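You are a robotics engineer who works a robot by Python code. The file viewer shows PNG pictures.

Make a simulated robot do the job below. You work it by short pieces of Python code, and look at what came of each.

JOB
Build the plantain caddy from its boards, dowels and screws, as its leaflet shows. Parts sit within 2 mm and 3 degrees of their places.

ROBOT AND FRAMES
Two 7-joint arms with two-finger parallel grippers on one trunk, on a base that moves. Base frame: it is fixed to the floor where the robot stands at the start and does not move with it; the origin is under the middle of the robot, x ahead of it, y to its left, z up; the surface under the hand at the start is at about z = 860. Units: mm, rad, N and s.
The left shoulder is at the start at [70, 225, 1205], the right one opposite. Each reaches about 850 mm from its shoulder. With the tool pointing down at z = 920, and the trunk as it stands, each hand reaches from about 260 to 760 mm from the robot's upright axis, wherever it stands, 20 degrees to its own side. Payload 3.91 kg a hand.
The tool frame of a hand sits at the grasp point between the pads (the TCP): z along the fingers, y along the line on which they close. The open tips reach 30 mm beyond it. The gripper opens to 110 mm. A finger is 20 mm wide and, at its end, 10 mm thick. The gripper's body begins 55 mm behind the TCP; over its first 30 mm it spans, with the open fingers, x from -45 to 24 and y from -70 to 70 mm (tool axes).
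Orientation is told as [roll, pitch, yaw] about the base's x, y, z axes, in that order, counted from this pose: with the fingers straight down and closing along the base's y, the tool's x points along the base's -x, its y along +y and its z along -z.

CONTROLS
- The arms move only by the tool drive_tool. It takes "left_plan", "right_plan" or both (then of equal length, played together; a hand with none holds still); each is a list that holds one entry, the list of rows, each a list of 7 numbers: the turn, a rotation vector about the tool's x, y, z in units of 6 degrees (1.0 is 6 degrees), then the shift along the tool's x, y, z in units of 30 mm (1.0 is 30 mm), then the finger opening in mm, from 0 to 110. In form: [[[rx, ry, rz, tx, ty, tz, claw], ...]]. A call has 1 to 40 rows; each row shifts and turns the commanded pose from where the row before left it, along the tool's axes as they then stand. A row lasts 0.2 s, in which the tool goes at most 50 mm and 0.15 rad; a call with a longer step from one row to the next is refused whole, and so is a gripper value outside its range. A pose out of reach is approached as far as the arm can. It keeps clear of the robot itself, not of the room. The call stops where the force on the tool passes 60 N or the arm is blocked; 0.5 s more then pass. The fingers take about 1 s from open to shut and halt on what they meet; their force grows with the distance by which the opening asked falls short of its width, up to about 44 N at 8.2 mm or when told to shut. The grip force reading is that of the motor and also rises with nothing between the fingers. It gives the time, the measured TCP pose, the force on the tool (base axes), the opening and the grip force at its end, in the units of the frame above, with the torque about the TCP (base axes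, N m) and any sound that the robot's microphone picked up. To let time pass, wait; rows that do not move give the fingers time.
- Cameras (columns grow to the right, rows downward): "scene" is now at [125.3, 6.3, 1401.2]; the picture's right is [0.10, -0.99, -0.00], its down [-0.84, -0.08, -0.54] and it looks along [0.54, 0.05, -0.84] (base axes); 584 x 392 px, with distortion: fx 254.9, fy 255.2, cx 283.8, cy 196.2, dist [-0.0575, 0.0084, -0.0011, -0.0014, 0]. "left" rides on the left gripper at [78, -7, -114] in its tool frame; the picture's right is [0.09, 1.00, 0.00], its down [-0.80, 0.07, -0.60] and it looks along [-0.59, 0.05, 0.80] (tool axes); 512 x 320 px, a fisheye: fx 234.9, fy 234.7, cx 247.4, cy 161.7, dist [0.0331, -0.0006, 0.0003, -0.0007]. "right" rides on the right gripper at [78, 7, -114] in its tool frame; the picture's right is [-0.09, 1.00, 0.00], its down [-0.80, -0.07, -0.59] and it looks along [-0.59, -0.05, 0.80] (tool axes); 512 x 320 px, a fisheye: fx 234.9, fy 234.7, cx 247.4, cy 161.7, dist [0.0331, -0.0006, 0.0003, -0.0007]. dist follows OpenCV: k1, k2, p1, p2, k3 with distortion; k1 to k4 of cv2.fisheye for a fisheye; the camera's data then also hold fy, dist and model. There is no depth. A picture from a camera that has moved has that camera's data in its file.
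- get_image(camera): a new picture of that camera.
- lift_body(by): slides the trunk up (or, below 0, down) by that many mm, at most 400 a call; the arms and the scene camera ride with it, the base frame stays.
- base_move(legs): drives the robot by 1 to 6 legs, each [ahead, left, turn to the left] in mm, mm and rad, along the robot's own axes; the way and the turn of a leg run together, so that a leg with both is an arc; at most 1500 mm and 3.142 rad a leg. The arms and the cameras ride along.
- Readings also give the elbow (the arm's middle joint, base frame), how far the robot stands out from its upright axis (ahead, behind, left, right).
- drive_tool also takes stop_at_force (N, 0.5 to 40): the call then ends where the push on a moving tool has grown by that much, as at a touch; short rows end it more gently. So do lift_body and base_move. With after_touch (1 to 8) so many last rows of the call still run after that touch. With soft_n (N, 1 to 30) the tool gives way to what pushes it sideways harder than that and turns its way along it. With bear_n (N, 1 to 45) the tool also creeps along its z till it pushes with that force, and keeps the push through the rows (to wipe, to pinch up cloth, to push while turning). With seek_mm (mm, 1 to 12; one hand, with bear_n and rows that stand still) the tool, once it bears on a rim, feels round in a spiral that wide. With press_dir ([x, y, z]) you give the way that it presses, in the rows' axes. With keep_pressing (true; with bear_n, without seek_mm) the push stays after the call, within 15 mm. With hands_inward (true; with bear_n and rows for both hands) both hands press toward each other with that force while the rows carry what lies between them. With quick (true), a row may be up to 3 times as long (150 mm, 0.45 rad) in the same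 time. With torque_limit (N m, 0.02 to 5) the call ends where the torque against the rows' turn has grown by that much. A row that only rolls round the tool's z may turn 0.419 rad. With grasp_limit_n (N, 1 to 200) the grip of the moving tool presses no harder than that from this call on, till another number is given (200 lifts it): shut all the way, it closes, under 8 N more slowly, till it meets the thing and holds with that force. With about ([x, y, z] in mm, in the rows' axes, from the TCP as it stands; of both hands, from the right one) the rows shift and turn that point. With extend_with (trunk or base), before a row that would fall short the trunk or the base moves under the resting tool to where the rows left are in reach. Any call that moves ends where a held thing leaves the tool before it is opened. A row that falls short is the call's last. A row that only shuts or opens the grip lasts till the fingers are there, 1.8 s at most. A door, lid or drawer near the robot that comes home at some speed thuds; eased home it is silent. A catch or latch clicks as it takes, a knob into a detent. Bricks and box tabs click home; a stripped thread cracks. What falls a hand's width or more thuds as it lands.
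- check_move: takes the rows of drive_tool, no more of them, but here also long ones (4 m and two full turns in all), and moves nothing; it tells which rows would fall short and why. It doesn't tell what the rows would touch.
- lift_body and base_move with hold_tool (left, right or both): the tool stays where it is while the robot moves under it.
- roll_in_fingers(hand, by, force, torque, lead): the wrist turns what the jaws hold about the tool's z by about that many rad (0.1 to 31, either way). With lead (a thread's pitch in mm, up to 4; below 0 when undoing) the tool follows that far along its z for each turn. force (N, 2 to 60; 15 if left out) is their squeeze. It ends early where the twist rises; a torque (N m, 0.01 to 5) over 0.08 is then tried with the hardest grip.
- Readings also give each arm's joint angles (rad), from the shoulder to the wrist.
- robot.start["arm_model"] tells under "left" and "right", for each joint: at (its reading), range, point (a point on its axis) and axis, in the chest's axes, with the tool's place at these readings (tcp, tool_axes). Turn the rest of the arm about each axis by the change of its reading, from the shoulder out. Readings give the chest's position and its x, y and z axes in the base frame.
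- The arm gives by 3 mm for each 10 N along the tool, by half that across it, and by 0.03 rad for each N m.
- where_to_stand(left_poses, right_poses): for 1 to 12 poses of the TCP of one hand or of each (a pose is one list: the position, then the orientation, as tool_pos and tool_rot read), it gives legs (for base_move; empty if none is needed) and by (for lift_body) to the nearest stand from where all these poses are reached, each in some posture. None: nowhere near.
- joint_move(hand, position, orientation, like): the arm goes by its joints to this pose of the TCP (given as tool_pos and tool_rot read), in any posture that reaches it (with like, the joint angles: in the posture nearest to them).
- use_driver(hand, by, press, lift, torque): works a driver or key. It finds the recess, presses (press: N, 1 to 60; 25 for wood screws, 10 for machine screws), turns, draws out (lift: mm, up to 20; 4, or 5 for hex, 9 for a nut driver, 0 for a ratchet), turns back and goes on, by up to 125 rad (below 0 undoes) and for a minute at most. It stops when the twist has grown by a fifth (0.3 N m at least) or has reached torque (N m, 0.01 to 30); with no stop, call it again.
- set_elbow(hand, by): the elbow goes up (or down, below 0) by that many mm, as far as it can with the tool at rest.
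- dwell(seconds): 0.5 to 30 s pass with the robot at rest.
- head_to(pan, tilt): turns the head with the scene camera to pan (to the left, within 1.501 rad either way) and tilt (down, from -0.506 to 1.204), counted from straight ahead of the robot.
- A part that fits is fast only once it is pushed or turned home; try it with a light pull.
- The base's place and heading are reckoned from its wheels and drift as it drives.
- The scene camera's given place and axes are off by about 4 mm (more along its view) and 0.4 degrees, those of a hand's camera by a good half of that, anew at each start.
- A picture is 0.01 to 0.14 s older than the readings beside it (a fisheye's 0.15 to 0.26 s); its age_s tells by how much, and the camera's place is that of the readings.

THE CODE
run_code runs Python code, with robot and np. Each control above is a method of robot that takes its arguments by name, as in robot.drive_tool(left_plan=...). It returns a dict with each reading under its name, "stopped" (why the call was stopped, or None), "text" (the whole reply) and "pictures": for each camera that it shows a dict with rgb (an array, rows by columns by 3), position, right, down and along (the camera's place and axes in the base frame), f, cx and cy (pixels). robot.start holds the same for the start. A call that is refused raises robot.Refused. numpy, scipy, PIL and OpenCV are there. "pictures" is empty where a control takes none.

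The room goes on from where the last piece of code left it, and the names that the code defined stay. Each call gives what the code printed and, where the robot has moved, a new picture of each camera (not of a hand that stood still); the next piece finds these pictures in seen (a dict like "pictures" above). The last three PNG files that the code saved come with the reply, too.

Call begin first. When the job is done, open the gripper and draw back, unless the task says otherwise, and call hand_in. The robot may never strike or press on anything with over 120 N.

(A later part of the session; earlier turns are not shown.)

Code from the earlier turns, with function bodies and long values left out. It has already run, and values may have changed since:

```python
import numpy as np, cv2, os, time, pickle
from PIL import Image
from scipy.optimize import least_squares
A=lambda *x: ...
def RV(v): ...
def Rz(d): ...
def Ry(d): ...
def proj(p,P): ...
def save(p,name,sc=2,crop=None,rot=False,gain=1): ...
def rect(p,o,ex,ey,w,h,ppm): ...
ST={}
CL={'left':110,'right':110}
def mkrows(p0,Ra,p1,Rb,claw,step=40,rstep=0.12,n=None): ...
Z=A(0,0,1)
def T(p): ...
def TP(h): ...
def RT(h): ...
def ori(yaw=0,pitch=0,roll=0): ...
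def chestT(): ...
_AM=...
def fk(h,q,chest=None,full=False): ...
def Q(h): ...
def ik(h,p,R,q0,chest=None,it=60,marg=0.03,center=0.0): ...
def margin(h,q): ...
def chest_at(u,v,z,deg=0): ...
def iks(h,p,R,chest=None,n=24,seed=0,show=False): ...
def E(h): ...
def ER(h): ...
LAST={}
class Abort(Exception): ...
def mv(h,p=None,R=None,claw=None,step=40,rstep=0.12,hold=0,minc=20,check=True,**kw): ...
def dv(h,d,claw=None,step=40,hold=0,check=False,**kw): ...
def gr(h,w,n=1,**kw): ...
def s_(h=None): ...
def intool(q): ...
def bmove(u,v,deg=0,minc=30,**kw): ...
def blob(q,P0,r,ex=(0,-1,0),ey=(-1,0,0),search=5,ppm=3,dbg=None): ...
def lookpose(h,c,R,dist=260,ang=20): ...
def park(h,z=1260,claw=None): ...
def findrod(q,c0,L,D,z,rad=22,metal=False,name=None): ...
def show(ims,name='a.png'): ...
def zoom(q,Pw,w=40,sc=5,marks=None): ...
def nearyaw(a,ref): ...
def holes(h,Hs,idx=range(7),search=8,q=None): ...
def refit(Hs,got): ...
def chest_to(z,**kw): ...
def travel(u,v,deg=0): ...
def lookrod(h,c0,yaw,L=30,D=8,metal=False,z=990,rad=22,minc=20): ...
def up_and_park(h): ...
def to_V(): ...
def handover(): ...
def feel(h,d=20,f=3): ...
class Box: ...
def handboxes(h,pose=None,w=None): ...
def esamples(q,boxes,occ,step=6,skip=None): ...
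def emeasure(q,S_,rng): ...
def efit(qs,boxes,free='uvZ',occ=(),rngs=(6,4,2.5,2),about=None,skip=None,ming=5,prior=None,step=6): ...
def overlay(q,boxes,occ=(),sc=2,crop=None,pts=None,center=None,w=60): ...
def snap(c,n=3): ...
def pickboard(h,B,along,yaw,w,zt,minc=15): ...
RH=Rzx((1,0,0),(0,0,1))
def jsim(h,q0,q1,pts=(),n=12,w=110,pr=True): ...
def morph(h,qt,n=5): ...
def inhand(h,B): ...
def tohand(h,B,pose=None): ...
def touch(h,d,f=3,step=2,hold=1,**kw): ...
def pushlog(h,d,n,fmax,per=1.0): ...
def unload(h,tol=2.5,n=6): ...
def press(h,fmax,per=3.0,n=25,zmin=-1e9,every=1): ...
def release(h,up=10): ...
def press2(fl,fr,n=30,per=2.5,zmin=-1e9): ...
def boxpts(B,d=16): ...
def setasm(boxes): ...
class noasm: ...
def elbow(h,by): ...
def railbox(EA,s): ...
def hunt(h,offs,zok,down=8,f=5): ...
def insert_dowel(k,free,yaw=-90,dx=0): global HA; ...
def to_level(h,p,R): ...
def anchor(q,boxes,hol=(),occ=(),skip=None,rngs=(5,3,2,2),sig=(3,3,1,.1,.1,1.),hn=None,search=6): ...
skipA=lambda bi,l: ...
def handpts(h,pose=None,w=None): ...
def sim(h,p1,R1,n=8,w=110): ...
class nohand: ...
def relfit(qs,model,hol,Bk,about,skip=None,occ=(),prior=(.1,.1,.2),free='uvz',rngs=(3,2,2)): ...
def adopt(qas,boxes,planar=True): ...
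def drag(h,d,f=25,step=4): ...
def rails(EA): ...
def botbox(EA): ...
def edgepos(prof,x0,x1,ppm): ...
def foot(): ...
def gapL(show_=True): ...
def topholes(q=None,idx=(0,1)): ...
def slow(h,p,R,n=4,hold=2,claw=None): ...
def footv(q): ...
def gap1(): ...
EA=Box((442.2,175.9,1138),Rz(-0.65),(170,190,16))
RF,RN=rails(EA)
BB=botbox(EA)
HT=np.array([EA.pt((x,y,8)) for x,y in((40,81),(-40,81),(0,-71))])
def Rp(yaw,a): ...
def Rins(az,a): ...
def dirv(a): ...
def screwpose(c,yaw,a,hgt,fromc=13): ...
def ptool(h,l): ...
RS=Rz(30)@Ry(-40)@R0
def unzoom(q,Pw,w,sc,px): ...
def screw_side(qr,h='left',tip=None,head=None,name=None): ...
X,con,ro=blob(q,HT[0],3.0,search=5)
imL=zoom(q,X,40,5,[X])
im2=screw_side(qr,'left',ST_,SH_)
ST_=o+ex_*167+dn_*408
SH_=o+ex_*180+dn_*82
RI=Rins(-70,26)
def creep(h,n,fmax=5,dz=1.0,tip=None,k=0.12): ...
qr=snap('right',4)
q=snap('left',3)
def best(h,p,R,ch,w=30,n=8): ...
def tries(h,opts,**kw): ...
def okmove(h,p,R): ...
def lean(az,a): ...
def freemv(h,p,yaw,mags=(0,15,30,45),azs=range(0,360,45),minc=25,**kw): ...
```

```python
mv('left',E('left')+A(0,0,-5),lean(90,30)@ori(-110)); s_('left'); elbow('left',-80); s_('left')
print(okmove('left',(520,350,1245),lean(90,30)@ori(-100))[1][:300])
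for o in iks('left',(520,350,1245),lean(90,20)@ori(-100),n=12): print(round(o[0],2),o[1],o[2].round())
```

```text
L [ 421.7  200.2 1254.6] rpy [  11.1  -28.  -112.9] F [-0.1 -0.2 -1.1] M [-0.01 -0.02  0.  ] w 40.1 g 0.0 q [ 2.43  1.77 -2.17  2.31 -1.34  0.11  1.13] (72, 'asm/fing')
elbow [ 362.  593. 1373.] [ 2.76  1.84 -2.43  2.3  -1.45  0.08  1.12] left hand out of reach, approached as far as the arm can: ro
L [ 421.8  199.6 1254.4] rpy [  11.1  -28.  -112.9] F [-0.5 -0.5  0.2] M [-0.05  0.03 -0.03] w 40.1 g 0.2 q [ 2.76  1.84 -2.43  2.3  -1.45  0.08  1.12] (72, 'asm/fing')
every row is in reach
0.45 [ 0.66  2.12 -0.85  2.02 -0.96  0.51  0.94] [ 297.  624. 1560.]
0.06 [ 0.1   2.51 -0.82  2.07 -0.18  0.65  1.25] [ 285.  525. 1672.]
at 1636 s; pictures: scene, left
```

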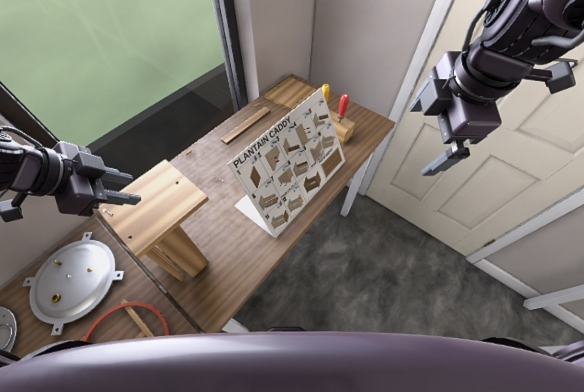

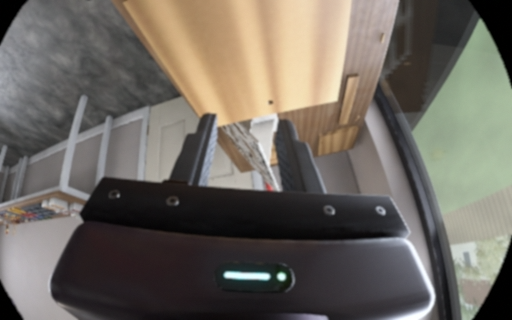

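```python
mv('left',(520,350,1245),lean(90,30)@ori(-100)); s_('left'); print('elbow',T(ST['left_elbow']).round())
tries('left',[((620,350,1200),lean(90,a)@ori(-90)) for a in(25,35,45)]); s_('left'); print('elbow',T(ST['left_elbow']).round())
chest_to(1300); s_('left'); print('elbow',T(ST['left_elbow']).round())
q=snap('left',4); Image.fromarray(overlay(q,[EA,RF,RN,BB],sc=2.5,pts=HT)).save('a.png')
```

```text
L [ 519.6  349.2 1245.9] rpy [   6.1  -29.5 -101.6] F [0.4 0.5 1. ] M [ 0.03  0.04 -0.02] w 40.1 g 0.0 q [ 1.95  2.   -1.67  1.95 -1.46  0.29  0.7 ] (87, 'asm/fing')
elbow [ 293.  651. 1399.]
L [ 621.5  349.3 1201.7] rpy [  0.  -25.1 -90.3] F [ 0.  -0.3 -0.2] M [-0.03  0.02 -0.01] w 40.1 g 0.1 q [ 1.67  1.7  -1.64  1.49 -1.32  0.33  0.69] (87, 'asm/fing')
elbow [ 358.  602. 1441.]
L [ 622.   349.1 1060.1] rpy [  0.2 -25.3 -90.2] F [-0.1  0.  -0.5] M [-0.03  0.05 -0.03] w 40.1 g 0.0 q [ 1.62  1.7  -1.58  1.49 -1.32  0.33  0.7 ] (91, 'asm/body')
elbow [ 359.  602. 1299.]
at 1641 s; pictures: scene, right, left, a.png
```

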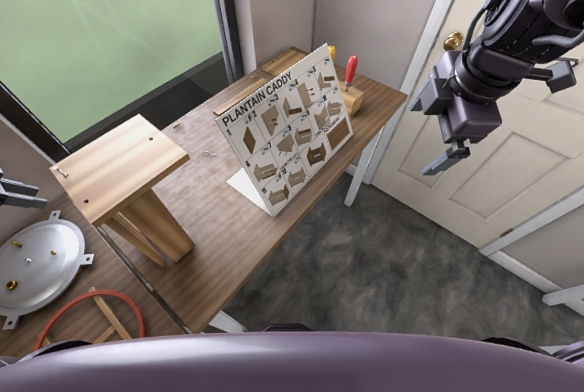

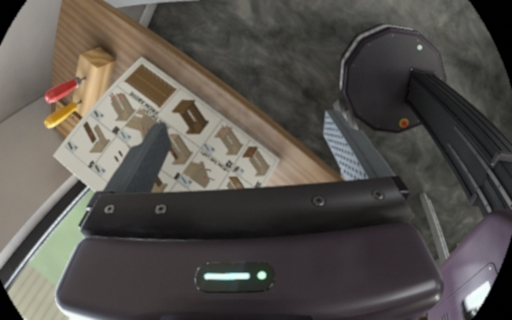

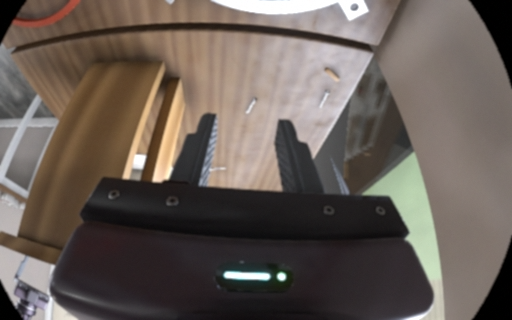

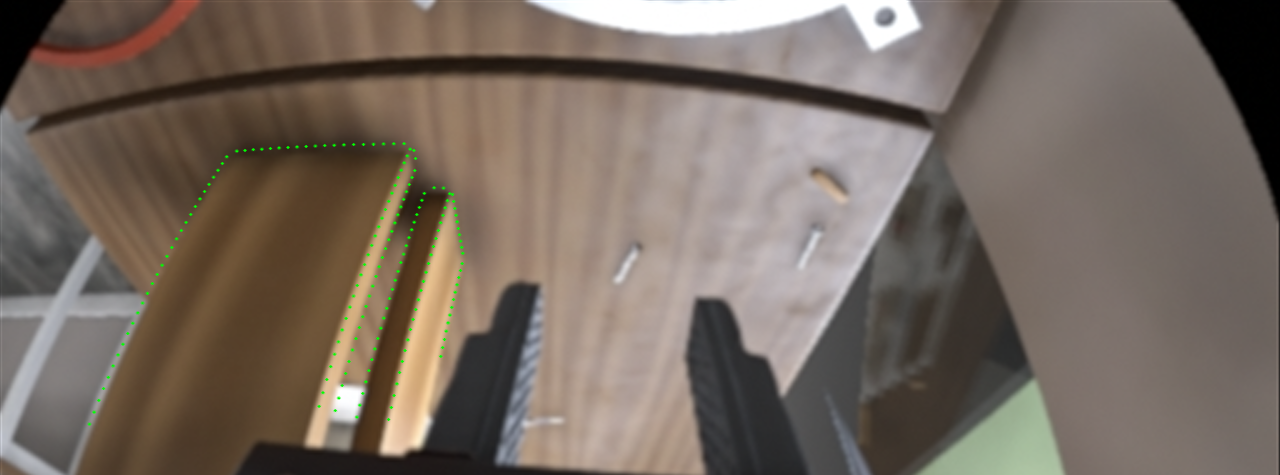

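```python
c,a,sc=findrod(q,(640,172),41,4.5,863,rad=22,metal=True); print(c,a,sc); im0=LAST['rod']; yaw=nearyaw(a,-90)
p,R=screwpose(c,yaw,25,110,11); mv('left',p+A(0,40,0),R); s_('left')
p,R=screwpose(c,yaw,25,35,11); mv('left',p,R,claw=30,step=20,hold=3,minc=15); s_('left'); print('elbow',T(ST['left_elbow']).round())
q=snap('left',5); c,a,sc=findrod(q,c,41,4.2,863,rad=9,metal=True); print(c,a,sc)
show([im0,LAST['rod'],zoom(q,c,35,6)])
```

```text
[635.17 169.17 863.  ] 75.0 0.22254939377307892
L [638.9 220.6 998.3] rpy [  -0.5  -24.6 -104.6] F [ 0.4 -0.5 -0.3] M [-0.02 -0.01  0.02] w 40.1 g 0.0 q [ 1.49  1.27 -1.64  1.2  -1.2   0.4   0.58] (58, 'asm/body')
L [637.4 182.8 926.5] rpy [  -0.1  -24.8 -104.8] F [-0.1 -0.4  0.6] M [0.   0.01 0.01] w 30.1 g 0.1 q [ 1.35  1.13 -1.69  1.08 -0.99  0.42  0.64] (47, 'asm/fore')
elbow [ 438.  456. 1266.]
[635.   169.33 863.  ] 73.5 0.4459693729877472
at 1645 s; pictures: scene, left, a.png
```

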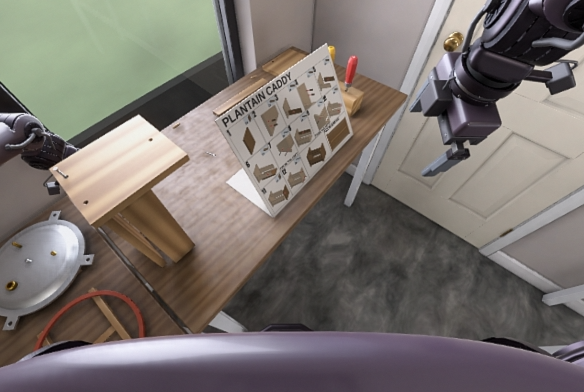

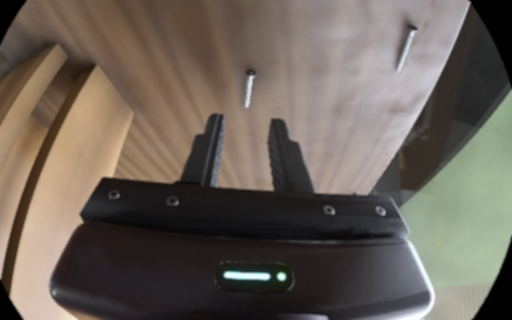

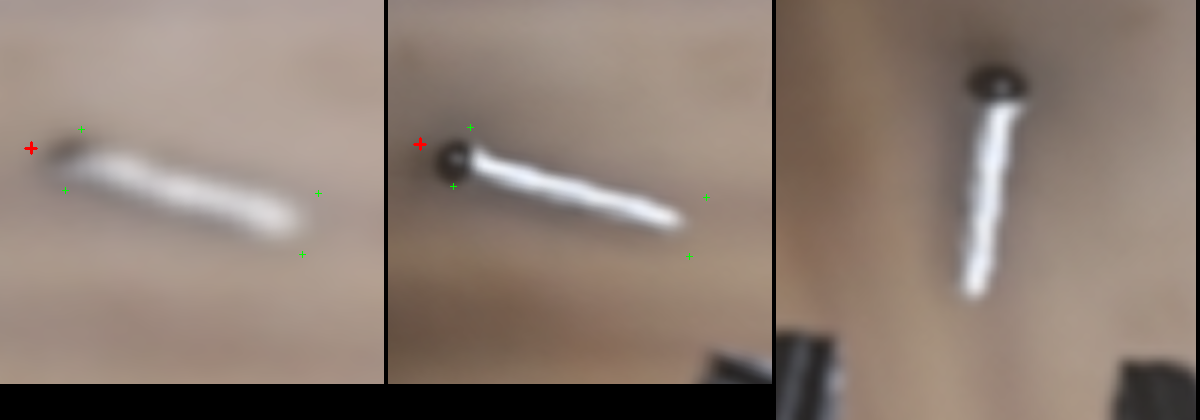

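```python
def grabscrew(h,c,yaw,a,fromc,minc=12):
    p,R=screwpose(c,yaw,a,6,fromc); mv(h,p,R,claw=20,step=6,hold=3,minc=minc)
    s=touch(h,(0,0,-12),2.5,1); print('touch',bool(s),(TP(h)+RT(h)@A(10,0,30)).round(1),'want',(p+R@A(10,0,30)).round(1))
    if not s: raise Abort('no table')
    dv(h,(0,0,0.2),hold=1); q0=snap(h,3); gr(h,0); 
    dv(h,(0,0,25),step=8,hold=2); s_(h); q2=snap(h,3)
    return [zoom(intool(x),(5,0,28),32,6,[SH_,ST_]) for x in(q0,q2)]
show(grabscrew('left',c,-105,25,13.5))
```

```text
touch True [639.6 183.7 861.9] want [638.5 182.4 866. ]
L [639.5 187.4 916.8] rpy [  -0.1  -24.8 -104.7] F [ 0.2  0.3 -0.3] M [-0.03 -0.01  0.03] w 2.3 g 44.3 q [ 1.32  1.11 -1.68  1.05 -0.98  0.43  0.62] (44, 'asm/fore')
at 1652 s; pictures: scene, left, a.png
```

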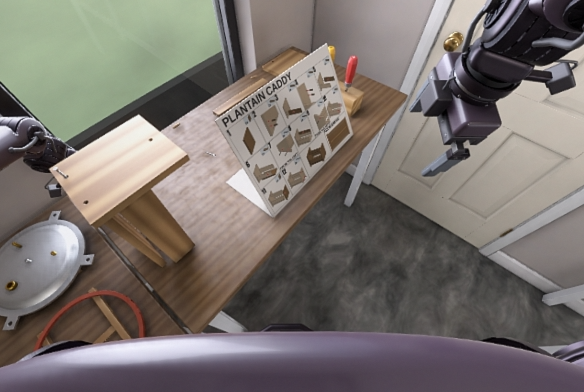

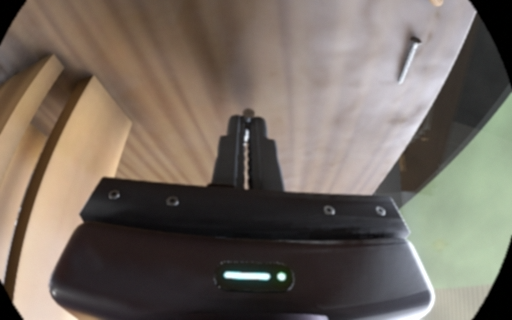

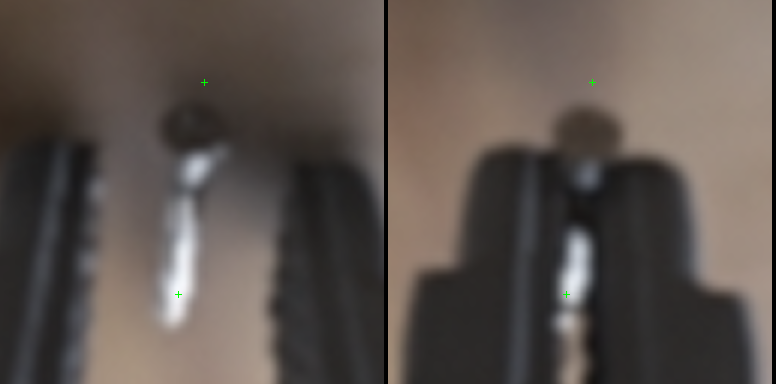

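```python
mv('left',(640,230,1000),None); mv('left',(622,350,1060),None); chest_to(1420); s_('left')
mv('left',(560,380,1190),lean(120,25)@ori(-110)); s_('left')
bmove(-76,298,0,hold_tool='left'); s_()
mv('left',(400,400,1240),ori(-160)); s_('left')
bmove(-140,210,0,hold_tool='left'); chest_to(1350,hold_tool='left'); s_()
```

```text
L [ 622.9  351.2 1181.8] rpy [  -0.3  -24.7 -104.6] F [-0.9 -0.5 -0.2] M [-0.01  0.    0.  ] w 2.3 g 44.1 q [ 1.59  1.59 -1.55  1.32 -1.46  0.4   0.36] (98, 'asm/fing')
L [ 559.2  379.2 1188.7] rpy [  19.8  -16.3 -113.1] F [ 0.4 -0.3 -0.5] M [ 0.02 -0.03  0.01] w 2.3 g 44.2 q [ 1.6   2.03 -1.55  1.97 -1.19  0.12  0.46] (98, 'asm/fing')
base [-67.85 302.36   1.44] None
L [ 557.6  391.1 1189.7] rpy [  20.   -15.8 -112.3] F [0.1 0.2 0.1] M [ 0.01 -0.01  0.  ] w 2.3 g 44.3 q [ 1.59  0.51 -1.57  1.28 -1.16  0.13  0.44] (107, 'asm/fing')
R [ 362.5   79.1 1335.1] rpy [-15.    0.1  91.2] F [ 0.1 -0.2 -0.3] M [0.02 0.04 0.01] w 109.9 g 0.1 q [ 2.7   0.9  -2.26  2.2  -1.31  0.42  1.17] (153, 'asm/fing')
L [ 399.2  397.7 1240.3] rpy [   0.1    0.2 -159.9] F [ 0.3 -0.3  0.2] M [0.03 0.   0.01] w 2.3 g 44.8 q [ 2.15  0.42 -2.03  1.79 -1.25  0.46  0.09] (125, 'asm/fing')
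base [-144.64  209.37    0.07] None
L [ 397.3  398.2 1240.2] rpy [  -0.1    0.1 -159.8] F [-0.4  0.  -0.2] M [-0.01 -0.02  0.02] w 2.3 g 44.0 q [ 2.29  0.48 -2.2   1.5  -1.38  0.64 -0.34] (127, 'asm/fing')
R [ 284.3  -23.8 1263.6] rpy [-15.    0.1  89.7] F [0.2 0.3 0. ] M [ 0.01 -0.   -0.01] w 109.9 g 0.1 q [ 2.7   0.91 -2.26  2.2  -1.31  0.41  1.17] (130, 'leaf/fing')
at 1674 s; pictures: scene, right, left
```

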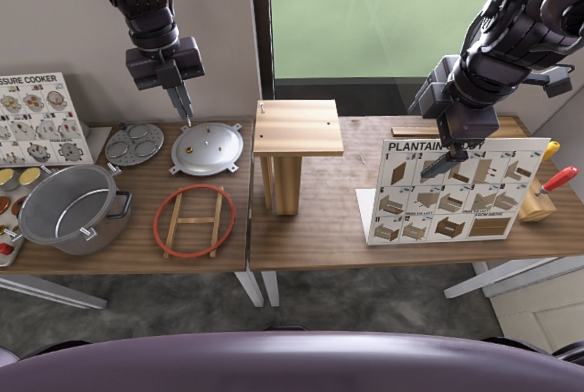

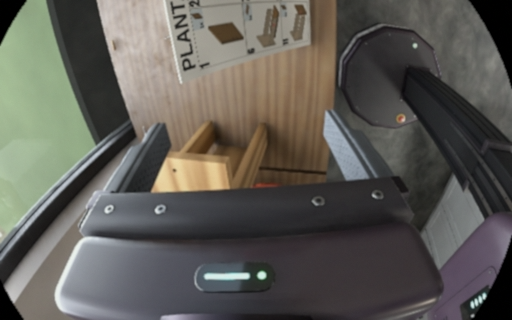

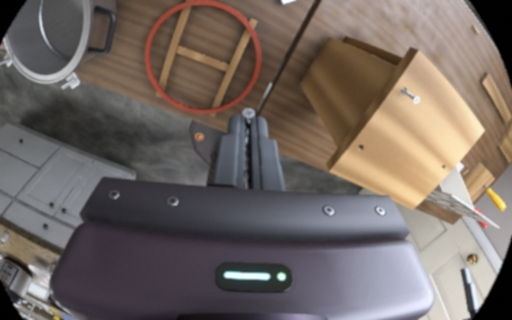

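```python
def setEA(B,scr=None):
    global EA,RF,RN,BB,HT
    EA=B; RF,RN=rails(EA); BB=botbox(EA); HT=np.array([EA.pt((x,y,8)) for x,y in((40,81),(-40,81),(0,-71))])
    setasm([EA,RF,RN,BB]+[Box(HT[k]+A(0,0,13),np.eye(3),(9,9,26)) for k in (SC if scr is None else scr)]+list(EXTRA()))
SC=[0]; EXTRA=lambda:[]
ST_=A(-16.58,0,41.46)+3*A(-.9,0,.43); SH_=A(20.19,0,23.83)+3*A(-.9,0,.43)
mv('left',(380,360,1250),Rins(-70,60)); 
mv('left',HT[1]+A(0,0,45)+RI[:,1]*38-RI@ST_,RI,hold=4); s_('left')
q=snap('left',4); hs=[blob(q,HT[k],3.0,search=12) for k in(1,2)]; print([((h[0]-HT[k]).round(2)[:2],round(h[1],2),round(h[2],2)) for k,h in zip((1,2),hs)])
B,=efit([q],[EA],rngs=(9,6,3,2)); print(B); setEA(B)
Image.fromarray(overlay(q,[EA],sc=2.5,pts=HT)).save('a.png')
```

```text
L [ 355.7  272.1 1228.3] rpy [  0.1  63.8 110.2] F [-0.  -0.9  0.8] M [ 0.   -0.03 -0.01] w 2.3 g 44.2 q [ 2.    1.12 -2.1   2.1  -0.24  0.29 -1.62] (62, 'asm/fing')
[(array([-1.35,  0.1 ]), np.float64(0.67), np.float64(0.01)), (array([-1.75,  1.67]), np.float64(0.48), np.float64(0.02))]
fit shift [0.43 0.85 0.  ] turn deg [ 0.    0.   -0.88] n 109 med px 0.30
Box([ 442.6  176.7 1138. ], rot [ 0.    0.   -1.53])
at 1679 s; pictures: scene, left, a.png
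```

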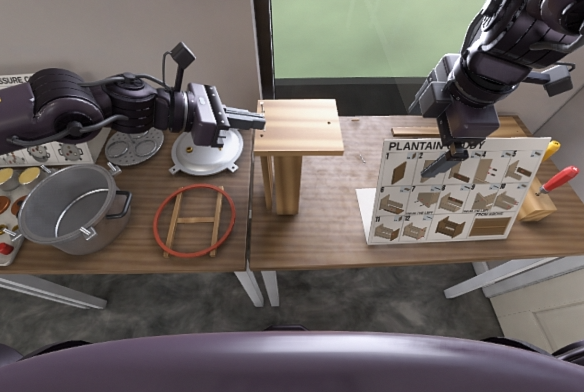

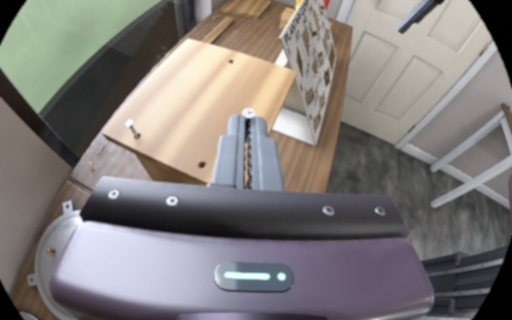

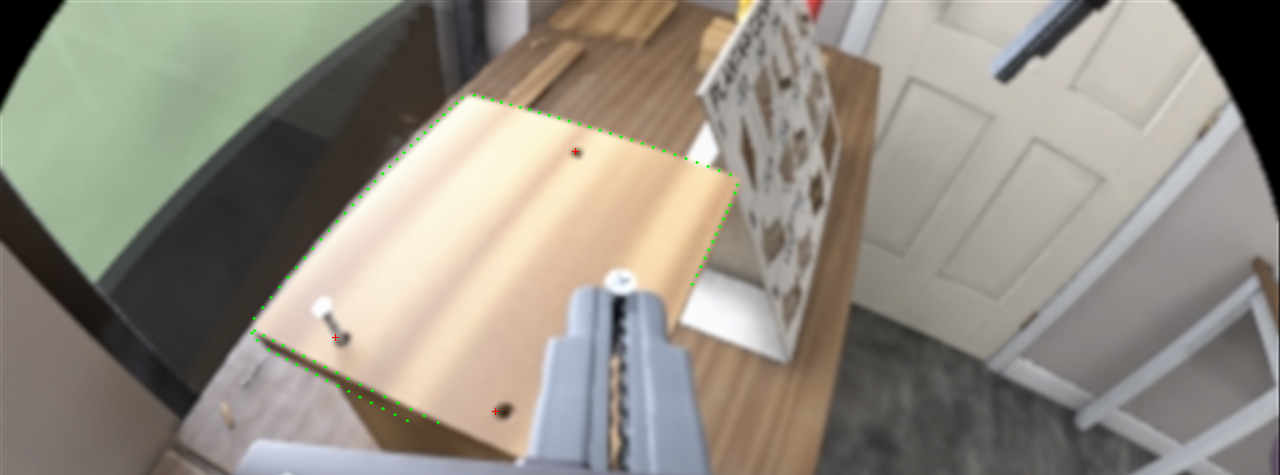

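```python
def fitholes(q,idx,search=8,r=3.0,apply=True,wrot=30):
    got={}
    for k in idx:
        X,con,ro=blob(q,HT[k],r,search=search); uv=proj(q,X)[0]
        if con>.25 and ro<.07 and uv[1]<175: got[k]=X
    print('holes',{k:(X-HT[k]).round(1)[:2].tolist() for k,X in got.items()})
    if not got: return got
    ks=list(got); c=HT[ks].mean(0)
    s=least_squares(lambda x:np.r_[((HT[ks]-c)@Rz(x[2]).T+c+A(x[0],x[1],0)-np.array([got[k] for k in ks]))[:,:2].ravel(),x[2]*.3],np.zeros(3))
    if apply: setEA(EA.moved((s.x[0],s.x[1],0),(0,0,np.radians(s.x[2])),c)); print(EA)
    return got
fitholes(q,(1,2))
mv('left',HT[1]+A(0,0,10)+RI[:,1]*38-RI@ST_,RI,step=15,hold=4,minc=8)
pS=lookpose('right',HT[1]+A(0,0,20),RS,dist=245,ang=24); print(pS.round(1))
mv('right',(260,60,1270),ori(60),claw=110); mv('right',pS+A(-30,-40,20),RS); mv('right',pS,RS,step=15,hold=3); s_()
q=snap('left',4); X,con,ro=blob(q,HT[1],3.0,search=5); print((X-HT[1]).round(2),con,ro, 'tool-est',(q['tool'][0]-E('left')).round(2)); imL=zoom(q,X,40,5,[X])
qr=snap('right',4); im2=screw_side(qr,'left',ST_,SH_); fitholes(qr,(1,2),apply=False)
show([imL,im2])
```

```text
holes {1: [-3.0, -1.3], 2: [-1.1, 0.8]}
Box([ 440.6  176.8 1138. ], rot [ 0.    0.   -0.67])
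[ 329.6  208.6 1236.2]
Traceback (most recent call last):
  File "code170", line 15, in <module>
    mv('right',(260,60,1270),ori(60),claw=110); mv('right',pS+A(-30,-40,20),RS); mv('right',pS,RS,step=15,hold=3); s_()
                                                                                 ~~^^^^^^^^^^^^^^^^^^^^^^^^^^^^^^
Abort: clearance (16, 'hand/fing')
at 1685 s; pictures: scene, right, left
```

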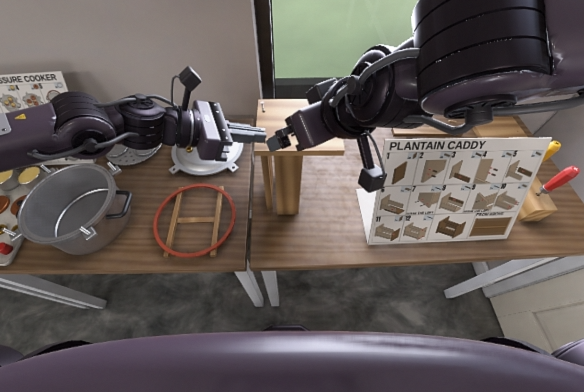

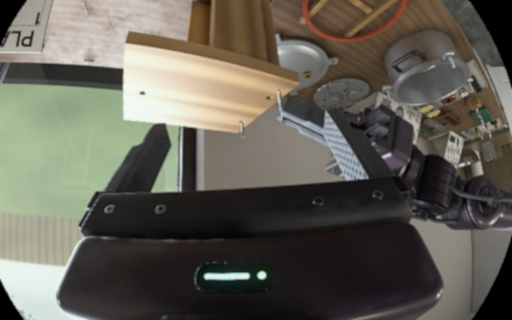

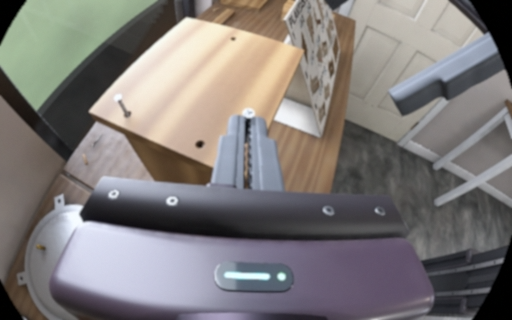

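```python
q=snap('left',4); X,con,ro=blob(q,HT[1],3.0,search=5); print((X-HT[1]).round(2),con,ro, 'tool-est',(q['tool'][0]-E('left')).round(2)); imL=zoom(q,X,40,5,[X])
qr=snap('right',4); im2=screw_side(qr,'left',ST_,SH_); fitholes(qr,(1,2),apply=False)
Xh=X-(q['tool'][0]-E('left'))
mv('left',Xh+A(0,0,5)-RI@ST_,RI,step=8,hold=4,minc=3); s_('left')
qr=snap('right',4)
show([im2,zoom(qr,HT[1]+A(0,0,12),30,8,[Xh,Xh+A(0,0,5)])[::-1,::-1],screw_side(qr,'left',ST_,SH_)])
```

```text
[-0.19 -0.34  0.  ] 0.8111279250545025 0.008078513943797147 tool-est [ 0.95  0.67 -1.02]
holes {1: [6.0, 1.3]}
L [ 391.8  285.3 1187. ] rpy [ -0.2  64.2 109.9] F [-1.3 -0.5  0.8] M [-0.   -0.01 -0.02] w 2.3 g 44.2 q [ 1.92  1.05 -2.15  1.95 -0.14  0.35 -1.68] (21, 'asm/fing')
at 1687 s; pictures: scene, left, a.png
```

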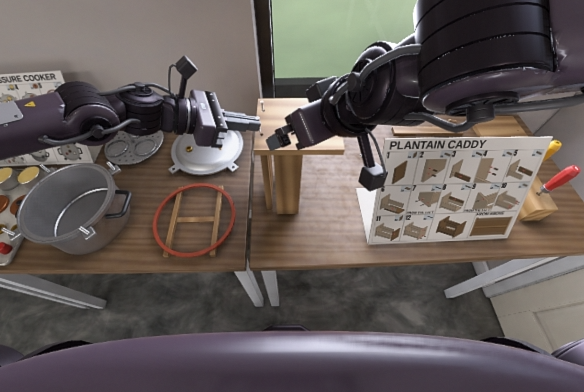

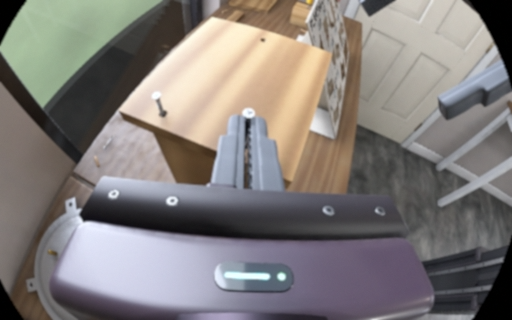

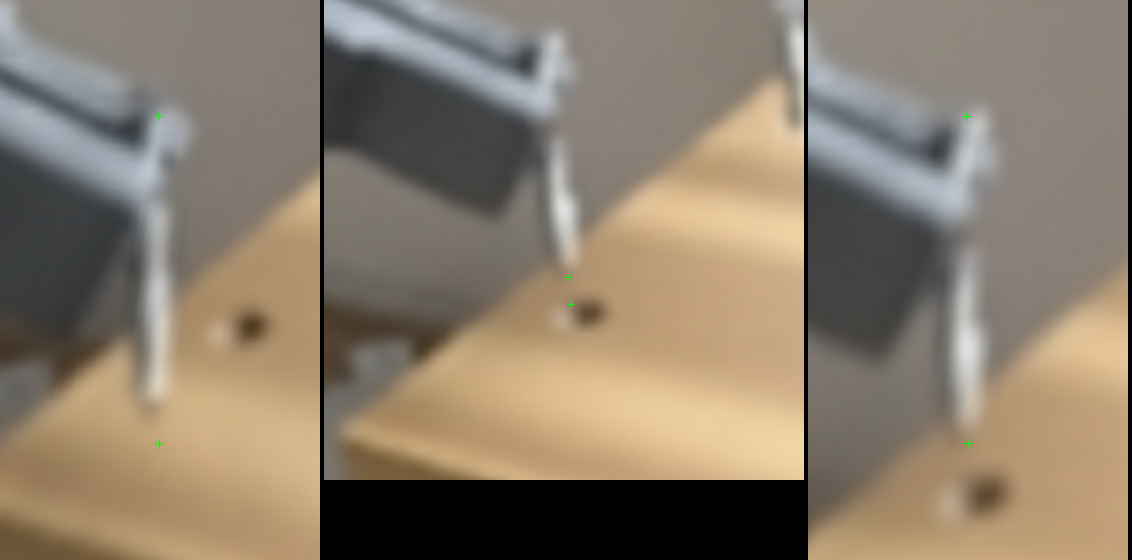

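```python
slow('left',E('left')+dirv(-70)*1.0+A(0,0,-3),RI,n=3); creep('left',13,4,tip=ST_)
qr=snap('right',4); show([zoom(qr,HT[1]+A(0,0,12),30,8,[Xh])[::-1,::-1],screw_side(qr,'left',ST_,SH_)])
```

```text
1147.5 [ 0.1 -0.4  0.2]; 1145.4 [ 0.   0.1 -0.3]; 1145.0 [ 0.2 -0.1 -0.2]; 1144.5 [ 0.1 -0.1  0. ]; 1144.0 [ 0.9 -1.1  1.3]; 1142.6 [ 0.4 -1.3  2. ]; 1142.1 [-0.3 -1.1  1. ]; 1141.0 [-0.6  0.1  1.6]; 1138.8 [-0.5 -1.1  0.3]; 1138.3 [-0.4 -1.4  1.1]; 1136.4 [0.1 0.9 0.2]; 1137.1 [ 1.6 -0.7  0.4]; 1135.7 [-0.5  0.6  0.1];
at 1700 s; pictures: scene, left, a.png
```

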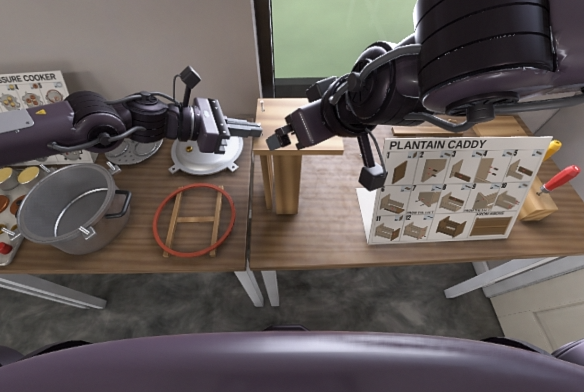

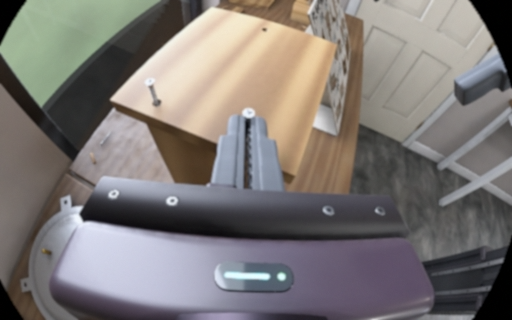

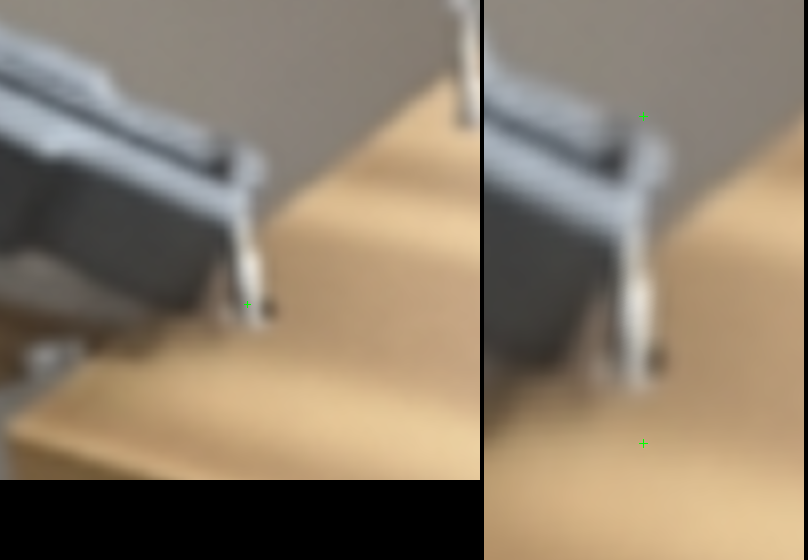

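```python
gr('left',8,2); gr('left',22,3); dv('left',-dirv(-70)*25+A(0,0,12),step=6,hold=3); SC=[0,1]; setEA(EA)
mv('left',(425,320,1195),Rins(-85,20),claw=60,hold=3)
q=snap('left',4); qr=snap('right',4)
def scrmarks(k): return [HT[k]+A(0,0,z) for z in(0,12,24)]
show([zoom(q,HT[k]+A(0,0,12),28,7,scrmarks(k)) for k in(0,1)]+[zoom(qr,HT[1]+A(0,0,12),28,7,scrmarks(1))[::-1,::-1]])
```

```text
Traceback (most recent call last):
  File "code173", line 2, in <module>
    mv('left',(425,320,1195),Rins(-85,20),claw=60,hold=3)
    ~~^^^^^^^^^^^^^^^^^^^^^^^^^^^^^^^^^^^^^^^^^^^^^^^^^^^
Abort: clearance (18, 'asm/fing')
at 1705 s; pictures: scene, left
```

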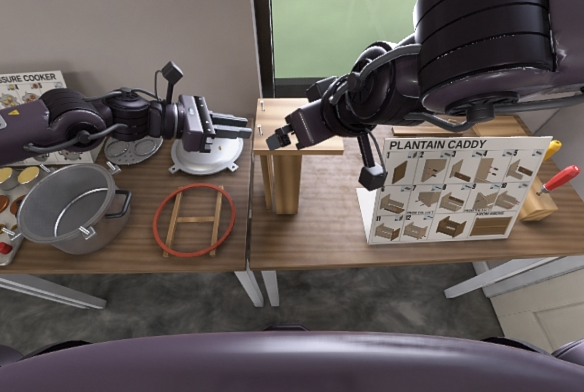

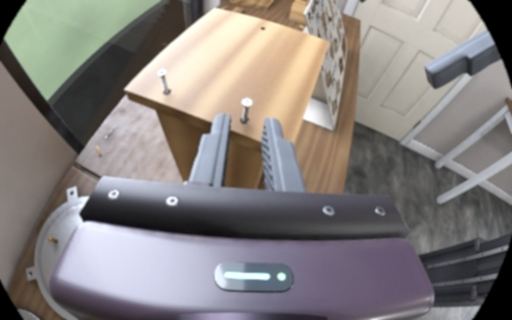

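```python
dv('left',(0,35,5),step=12); mv('left',(435,345,1150),Rins(-90,8),claw=100,hold=4); s_('left')
q=snap('left',4); qr=snap('right',4)
def scrmarks(k): return [HT[k]+A(0,0,z) for z in(0,12,24)]
def faceview(q,name='a.png'):
    ex=EA.R[:,0]; im=rect(q,EA.pt((-100,89,40)),ex,(0,0,-1),200,130,5); imA=rect(q,EA.pt((-100,95,40)),ex,(0,0,-1),200,130,5); imS=rect(q,EA.pt((-100,81,40)),ex,(0,0,-1),200,40,5)
    print('endA',[round(edgepos(imA[185:215].mean(0),a,b,5)[0]-100,1) for a,b in((8,22),(178,192))])
    for z in(62,80,100,120): print(' board',z,[round(edgepos(im[z*5-15:z*5+15].mean(0),a,b,5)[0]-100,1) for a,b in((31,45),(155,169))])
    for z in (8,32): cv2.line(imS,(0,z*5),(1000,z*5),(0,255,0),1)
    Image.fromarray(np.vstack([imS,np.clip(im[120:]*1.3,0,255).astype(np.uint8)])).save(name)
faceview(q)
```

```text
L [ 436.4  345.4 1147.3] rpy [-0.4 81.7 89.3] F [ 0.1  0.2 -1. ] M [ 0.01  0.02 -0.01] w 100.3 g 0.1 q [ 1.49  0.9  -1.98  1.35  0.26  1.1  -1.75] (42, 'asm/fing')
endA [np.float64(-86.3), np.float64(83.3)]
 board 62 [np.float64(-69.1), np.float64(65.0)]
 board 80 [np.float64(-68.7), np.float64(57.7)]
 board 100 [np.float64(-68.8), np.float64(66.7)]
 board 120 [np.float64(-68.7), np.float64(67.0)]
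at 1708 s; pictures: scene, left, a.png
```

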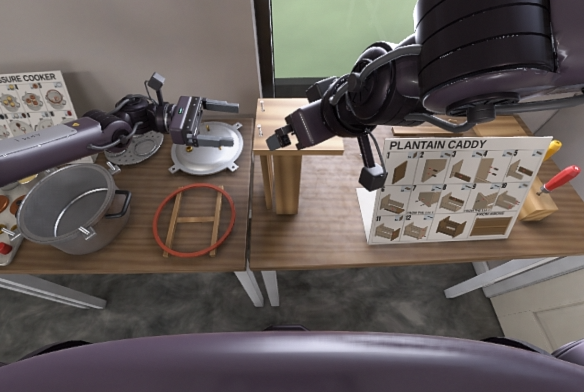

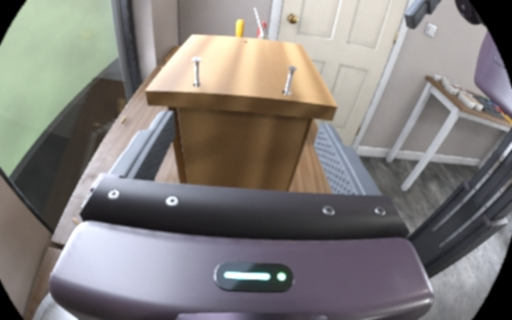

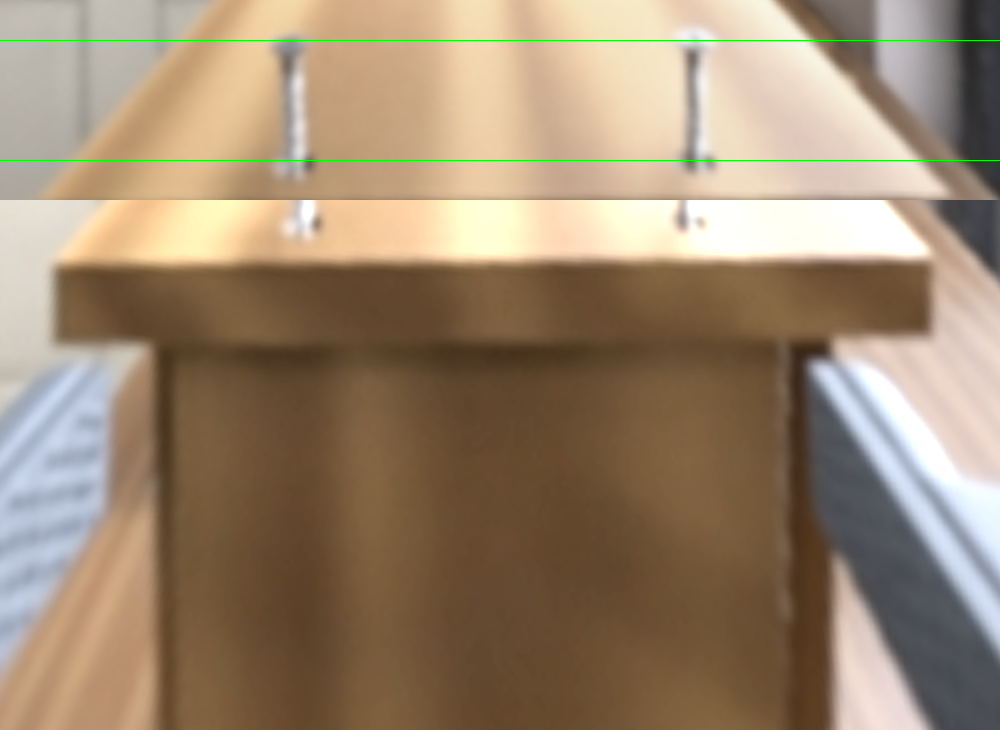

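```python
pts=fk('right',Q('right'),full=True)[2]; print('upper',np.linalg.norm(pts[3]-pts[1]).round(),'fore',np.linalg.norm(pts[5]-pts[3]).round(),'wrist-tcp',np.linalg.norm(fk('right',Q('right'))[0]-pts[5]).round(), _AM['right']['rg'].round(2).tolist())
def m6(h,q):
    rg=_AM[h]['rg']; return np.minimum(q-rg[:,0],rg[:,1]-q)[:6].min()
qL0=A(0.39,0,-1.34,1.2,1.21,-0.27,-2.77); qR0=A(2.09,0.02,-2.18,1.08,-1.3,0.72,0.)
for b in[(-167,312,1440,0),(-120,312,1440,0),(-90,330,1440,0),(-120,260,1440,10),(-130,220,1440,15),(-100,250,1440,15),(-120,180,1440,25),(-80,300,1440,10)]:
    ch=chest_at(*b); out=[]
    for p in((480,257,1335),(400,258,1300)):
        q,e=ik('right',A(p),ori(140+b[3]),qR0,ch,it=80,center=0.5); out.append((round(e,1),round(m6('right',q),2),round(q[3],2)))
    for z in(1058,):
        q,e=ik('left',A(386,255,z),RH,qL0,ch,it=80,center=0.5); out.append((round(e,1),round(margin('left',q),2),q.round(1).tolist()))
    print(b,[[float(y) if not isinstance(y,list) else y for y in o] for o in out])
```

```text
upper 301.0 fore 336.0 wrist-tcp 190.0 [[-1.15, 2.97], [-0.4, 2.57], [-2.57, 2.57], [0.03, 2.51], [-1.47, 1.47], [-2.01, 2.01], [-3.0, 3.0]]
(-167, 312, 1440, 0) [[27.2, 0.03, 0.53], [0.0, 0.23, 1.22], [0.0, 0.18, [0.5, -0.0, -1.6, 1.0, 1.3, -0.4, -2.5]]]
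(-120, 312, 1440, 0) [[0.0, 0.2, 0.96], [0.0, 0.26, 1.48], [0.0, 0.17, [0.3, -0.0, -1.4, 1.1, 1.3, -0.2, -2.7]]]
(-90, 330, 1440, 0) [[0.0, 0.21, 1.21], [0.0, 0.26, 1.66], [0.0, 0.15, [0.2, -0.1, -1.4, 1.2, 1.3, -0.1, -2.8]]]
(-120, 260, 1440, 10) [[0.0, 0.18, 1.12], [0.0, 0.24, 1.58], [0.0, 0.22, [0.4, 0.0, -1.6, 1.2, 1.2, -0.3, -2.6]]]
(-130, 220, 1440, 15) [[0.0, 0.17, 1.08], [0.0, 0.23, 1.54], [0.0, 0.28, [0.5, 0.1, -1.7, 1.2, 1.2, -0.4, -2.5]]]
(-100, 250, 1440, 15) [[0.0, 0.18, 1.34], [0.0, 0.23, 1.74], [0.0, 0.23, [0.4, 0.0, -1.7, 1.2, 1.2, -0.3, -2.6]]]
(-120, 180, 1440, 25) [[0.0, 0.15, 1.27], [0.0, 0.21, 1.67], [0.0, 0.37, [0.6, 0.1, -1.8, 1.2, 1.1, -0.3, -2.4]]]
(-80, 300, 1440, 10) [[0.0, 0.19, 1.44], [0.0, 0.23, 1.83], [0.0, 0.18, [0.3, -0.1, -1.6, 1.2, 1.3, -0.2, -2.7]]]
at 1708 s; pictures: none, as the robot has not moved
```

```python
mv('left',(400,400,1220),Rins(-70,50),claw=60); mv('left',(330,430,1260),ori(-170)); park('left',1270)
mv('right',(270,60,1280),ori(60)); park('right',1270)
chest_to(1400); s_()
travel(-60,-330); s_()
mv('right',(380,-565,1230),ori(0),claw=110,hold=3); s_('right')
q=snap('right',4); qs_=snap('scene'); save(q,'a.png',2.5,crop=(0,0,512,190)); save(qs_,'b.png',2)
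```

```text
L [ 287.2  438.7 1321.4] rpy [ 14.6  -0.1 -90.3] F [-0.2  0.6 -0.1] M [-0.02 -0.04  0.01] w 60.1 g 0.1 q [ 2.61  0.95 -2.13  2.17 -1.42  0.41  1.13] (222, 'asm/fing')
R [ 286.4  -20.3 1322.1] rpy [-15.   -0.1  90. ] F [ 0.1 -0.1  0.4] M [0.01 0.02 0.02] w 109.9 g 0.0 q [ 2.72  0.88 -2.27  2.18 -1.3   0.45  1.17] (184, 'asm/fing')
base [-144.5   -27.74   -0.62] None
base [ -52.68 -334.15   -0.33] None
L [ 375.3 -106.8 1322.8] rpy [ 14.7   0.1 -90.5] F [0.5 0.1 0.1] M [-0.01 -0.05 -0.01] w 60.1 g 0.1 q [ 2.61  0.95 -2.13  2.17 -1.42  0.41  1.13] (164, 'leaf/fing')
R [ 372.7 -565.1 1322. ] rpy [-15.   -0.1  89.7] F [-0.5 -0.1  1. ] M [0. 0. 0.] w 109.9 g 0.2 q [ 2.72  0.88 -2.27  2.18 -1.3   0.45  1.17] (104, 'wall/upper')
R [ 379.2 -563.5 1229.2] rpy [-0.  -0.3 -0. ] F [ 0.1 -0.1  0.1] M [-0.    0.03  0.02] w 109.9 g 0.1 q [ 2.37  0.81 -2.24  2.02 -1.29  0.44  2.66] (80, 'leaf/fing')
at 1730 s; pictures: scene, right, left, a.png, b.png
```

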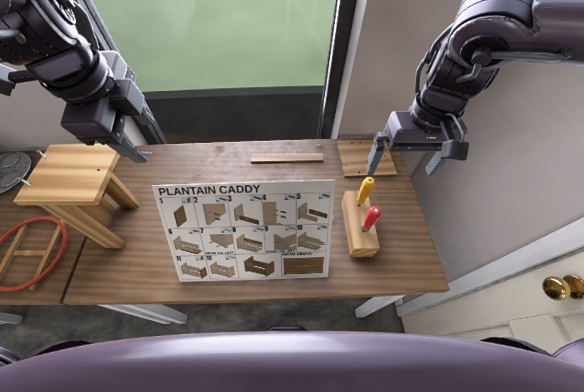

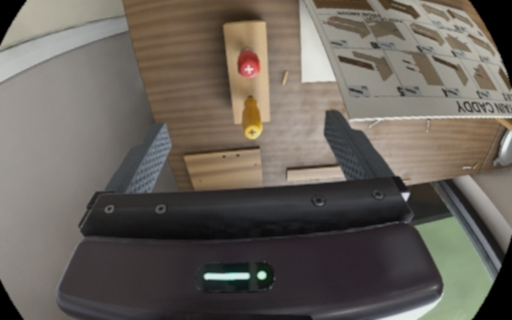

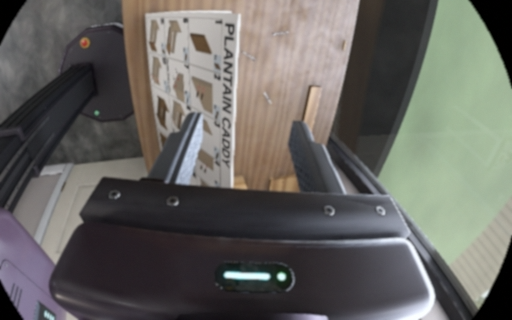

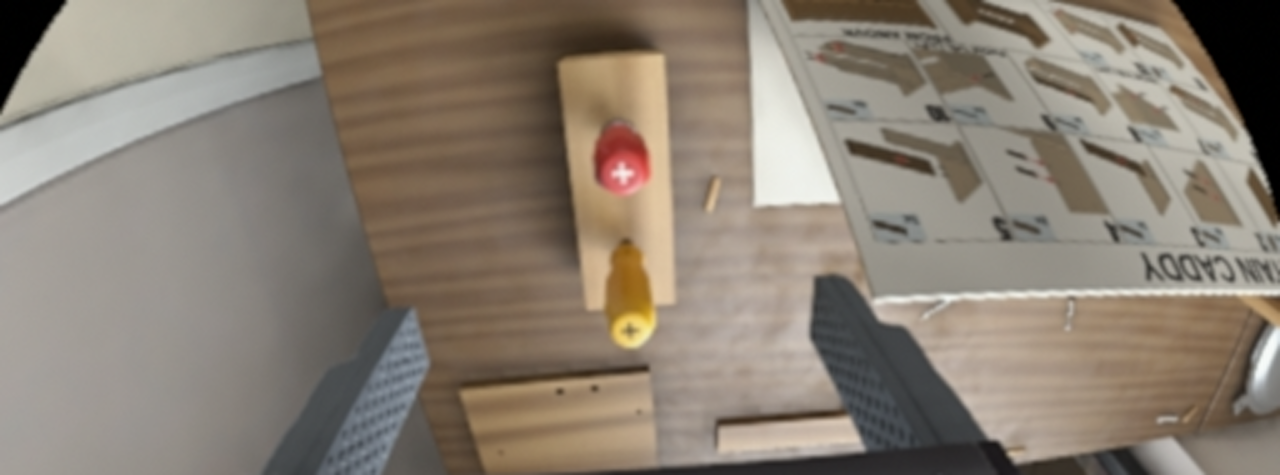

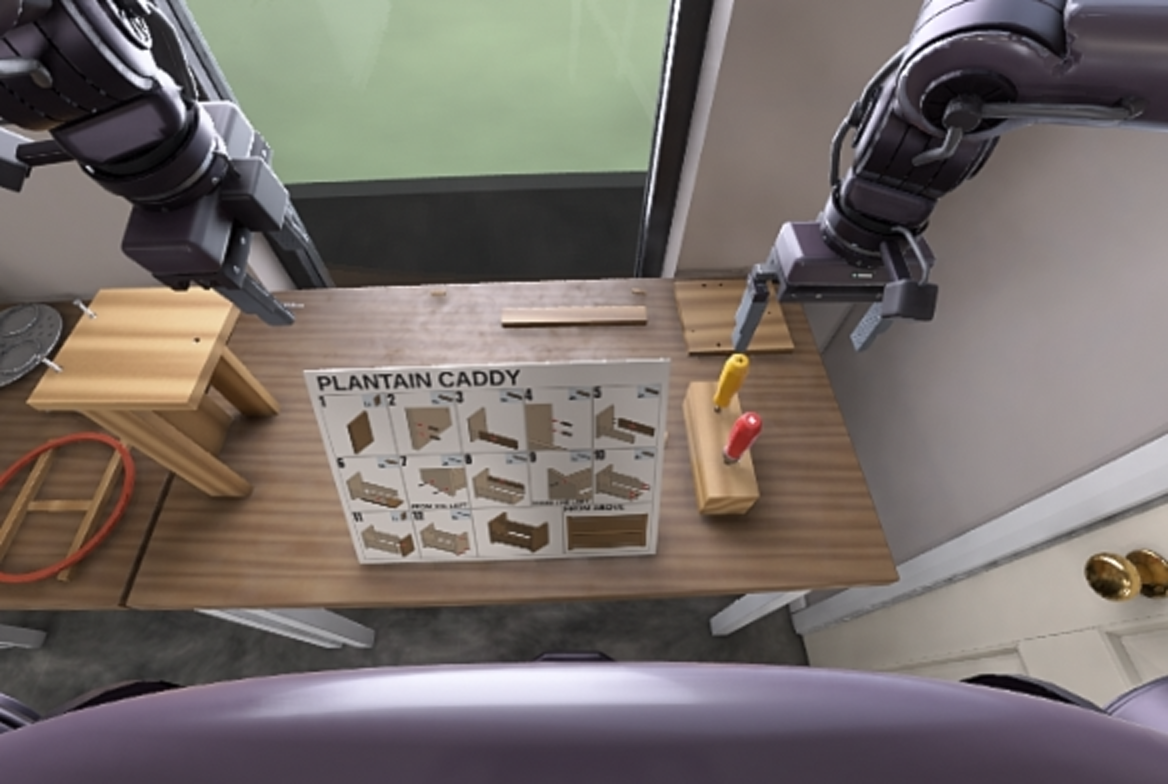

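```python
qd=[q]
mv('right',(450,-640,1170),ori(90),hold=3); qd.append(snap('right',4))
mv('right',(500,-575,1170),ori(170),hold=3); qd.append(snap('right',4)); s_('right')
PT=A(452,-565,1010)
show([zoom(x,PT,50,4) for x in qd]); print([ (proj(x,PT)[0]).round(1) for x in qd])
```

```text
R [ 499.6 -572.6 1170.3] rpy [  0.3  -0.1 170.3] F [ 0.1  0.5 -0.7] M [-0.   -0.01  0.01] w 109.9 g 0.0 q [ 2.08  0.56 -2.28  1.49 -1.18  0.45 -0.55] (71, 'drv/fing')
[array([248.9, 109.1]), array([248.4, 129.6]), array([248. , 111.8])]
at 1737 s; pictures: scene, right, a.png
```

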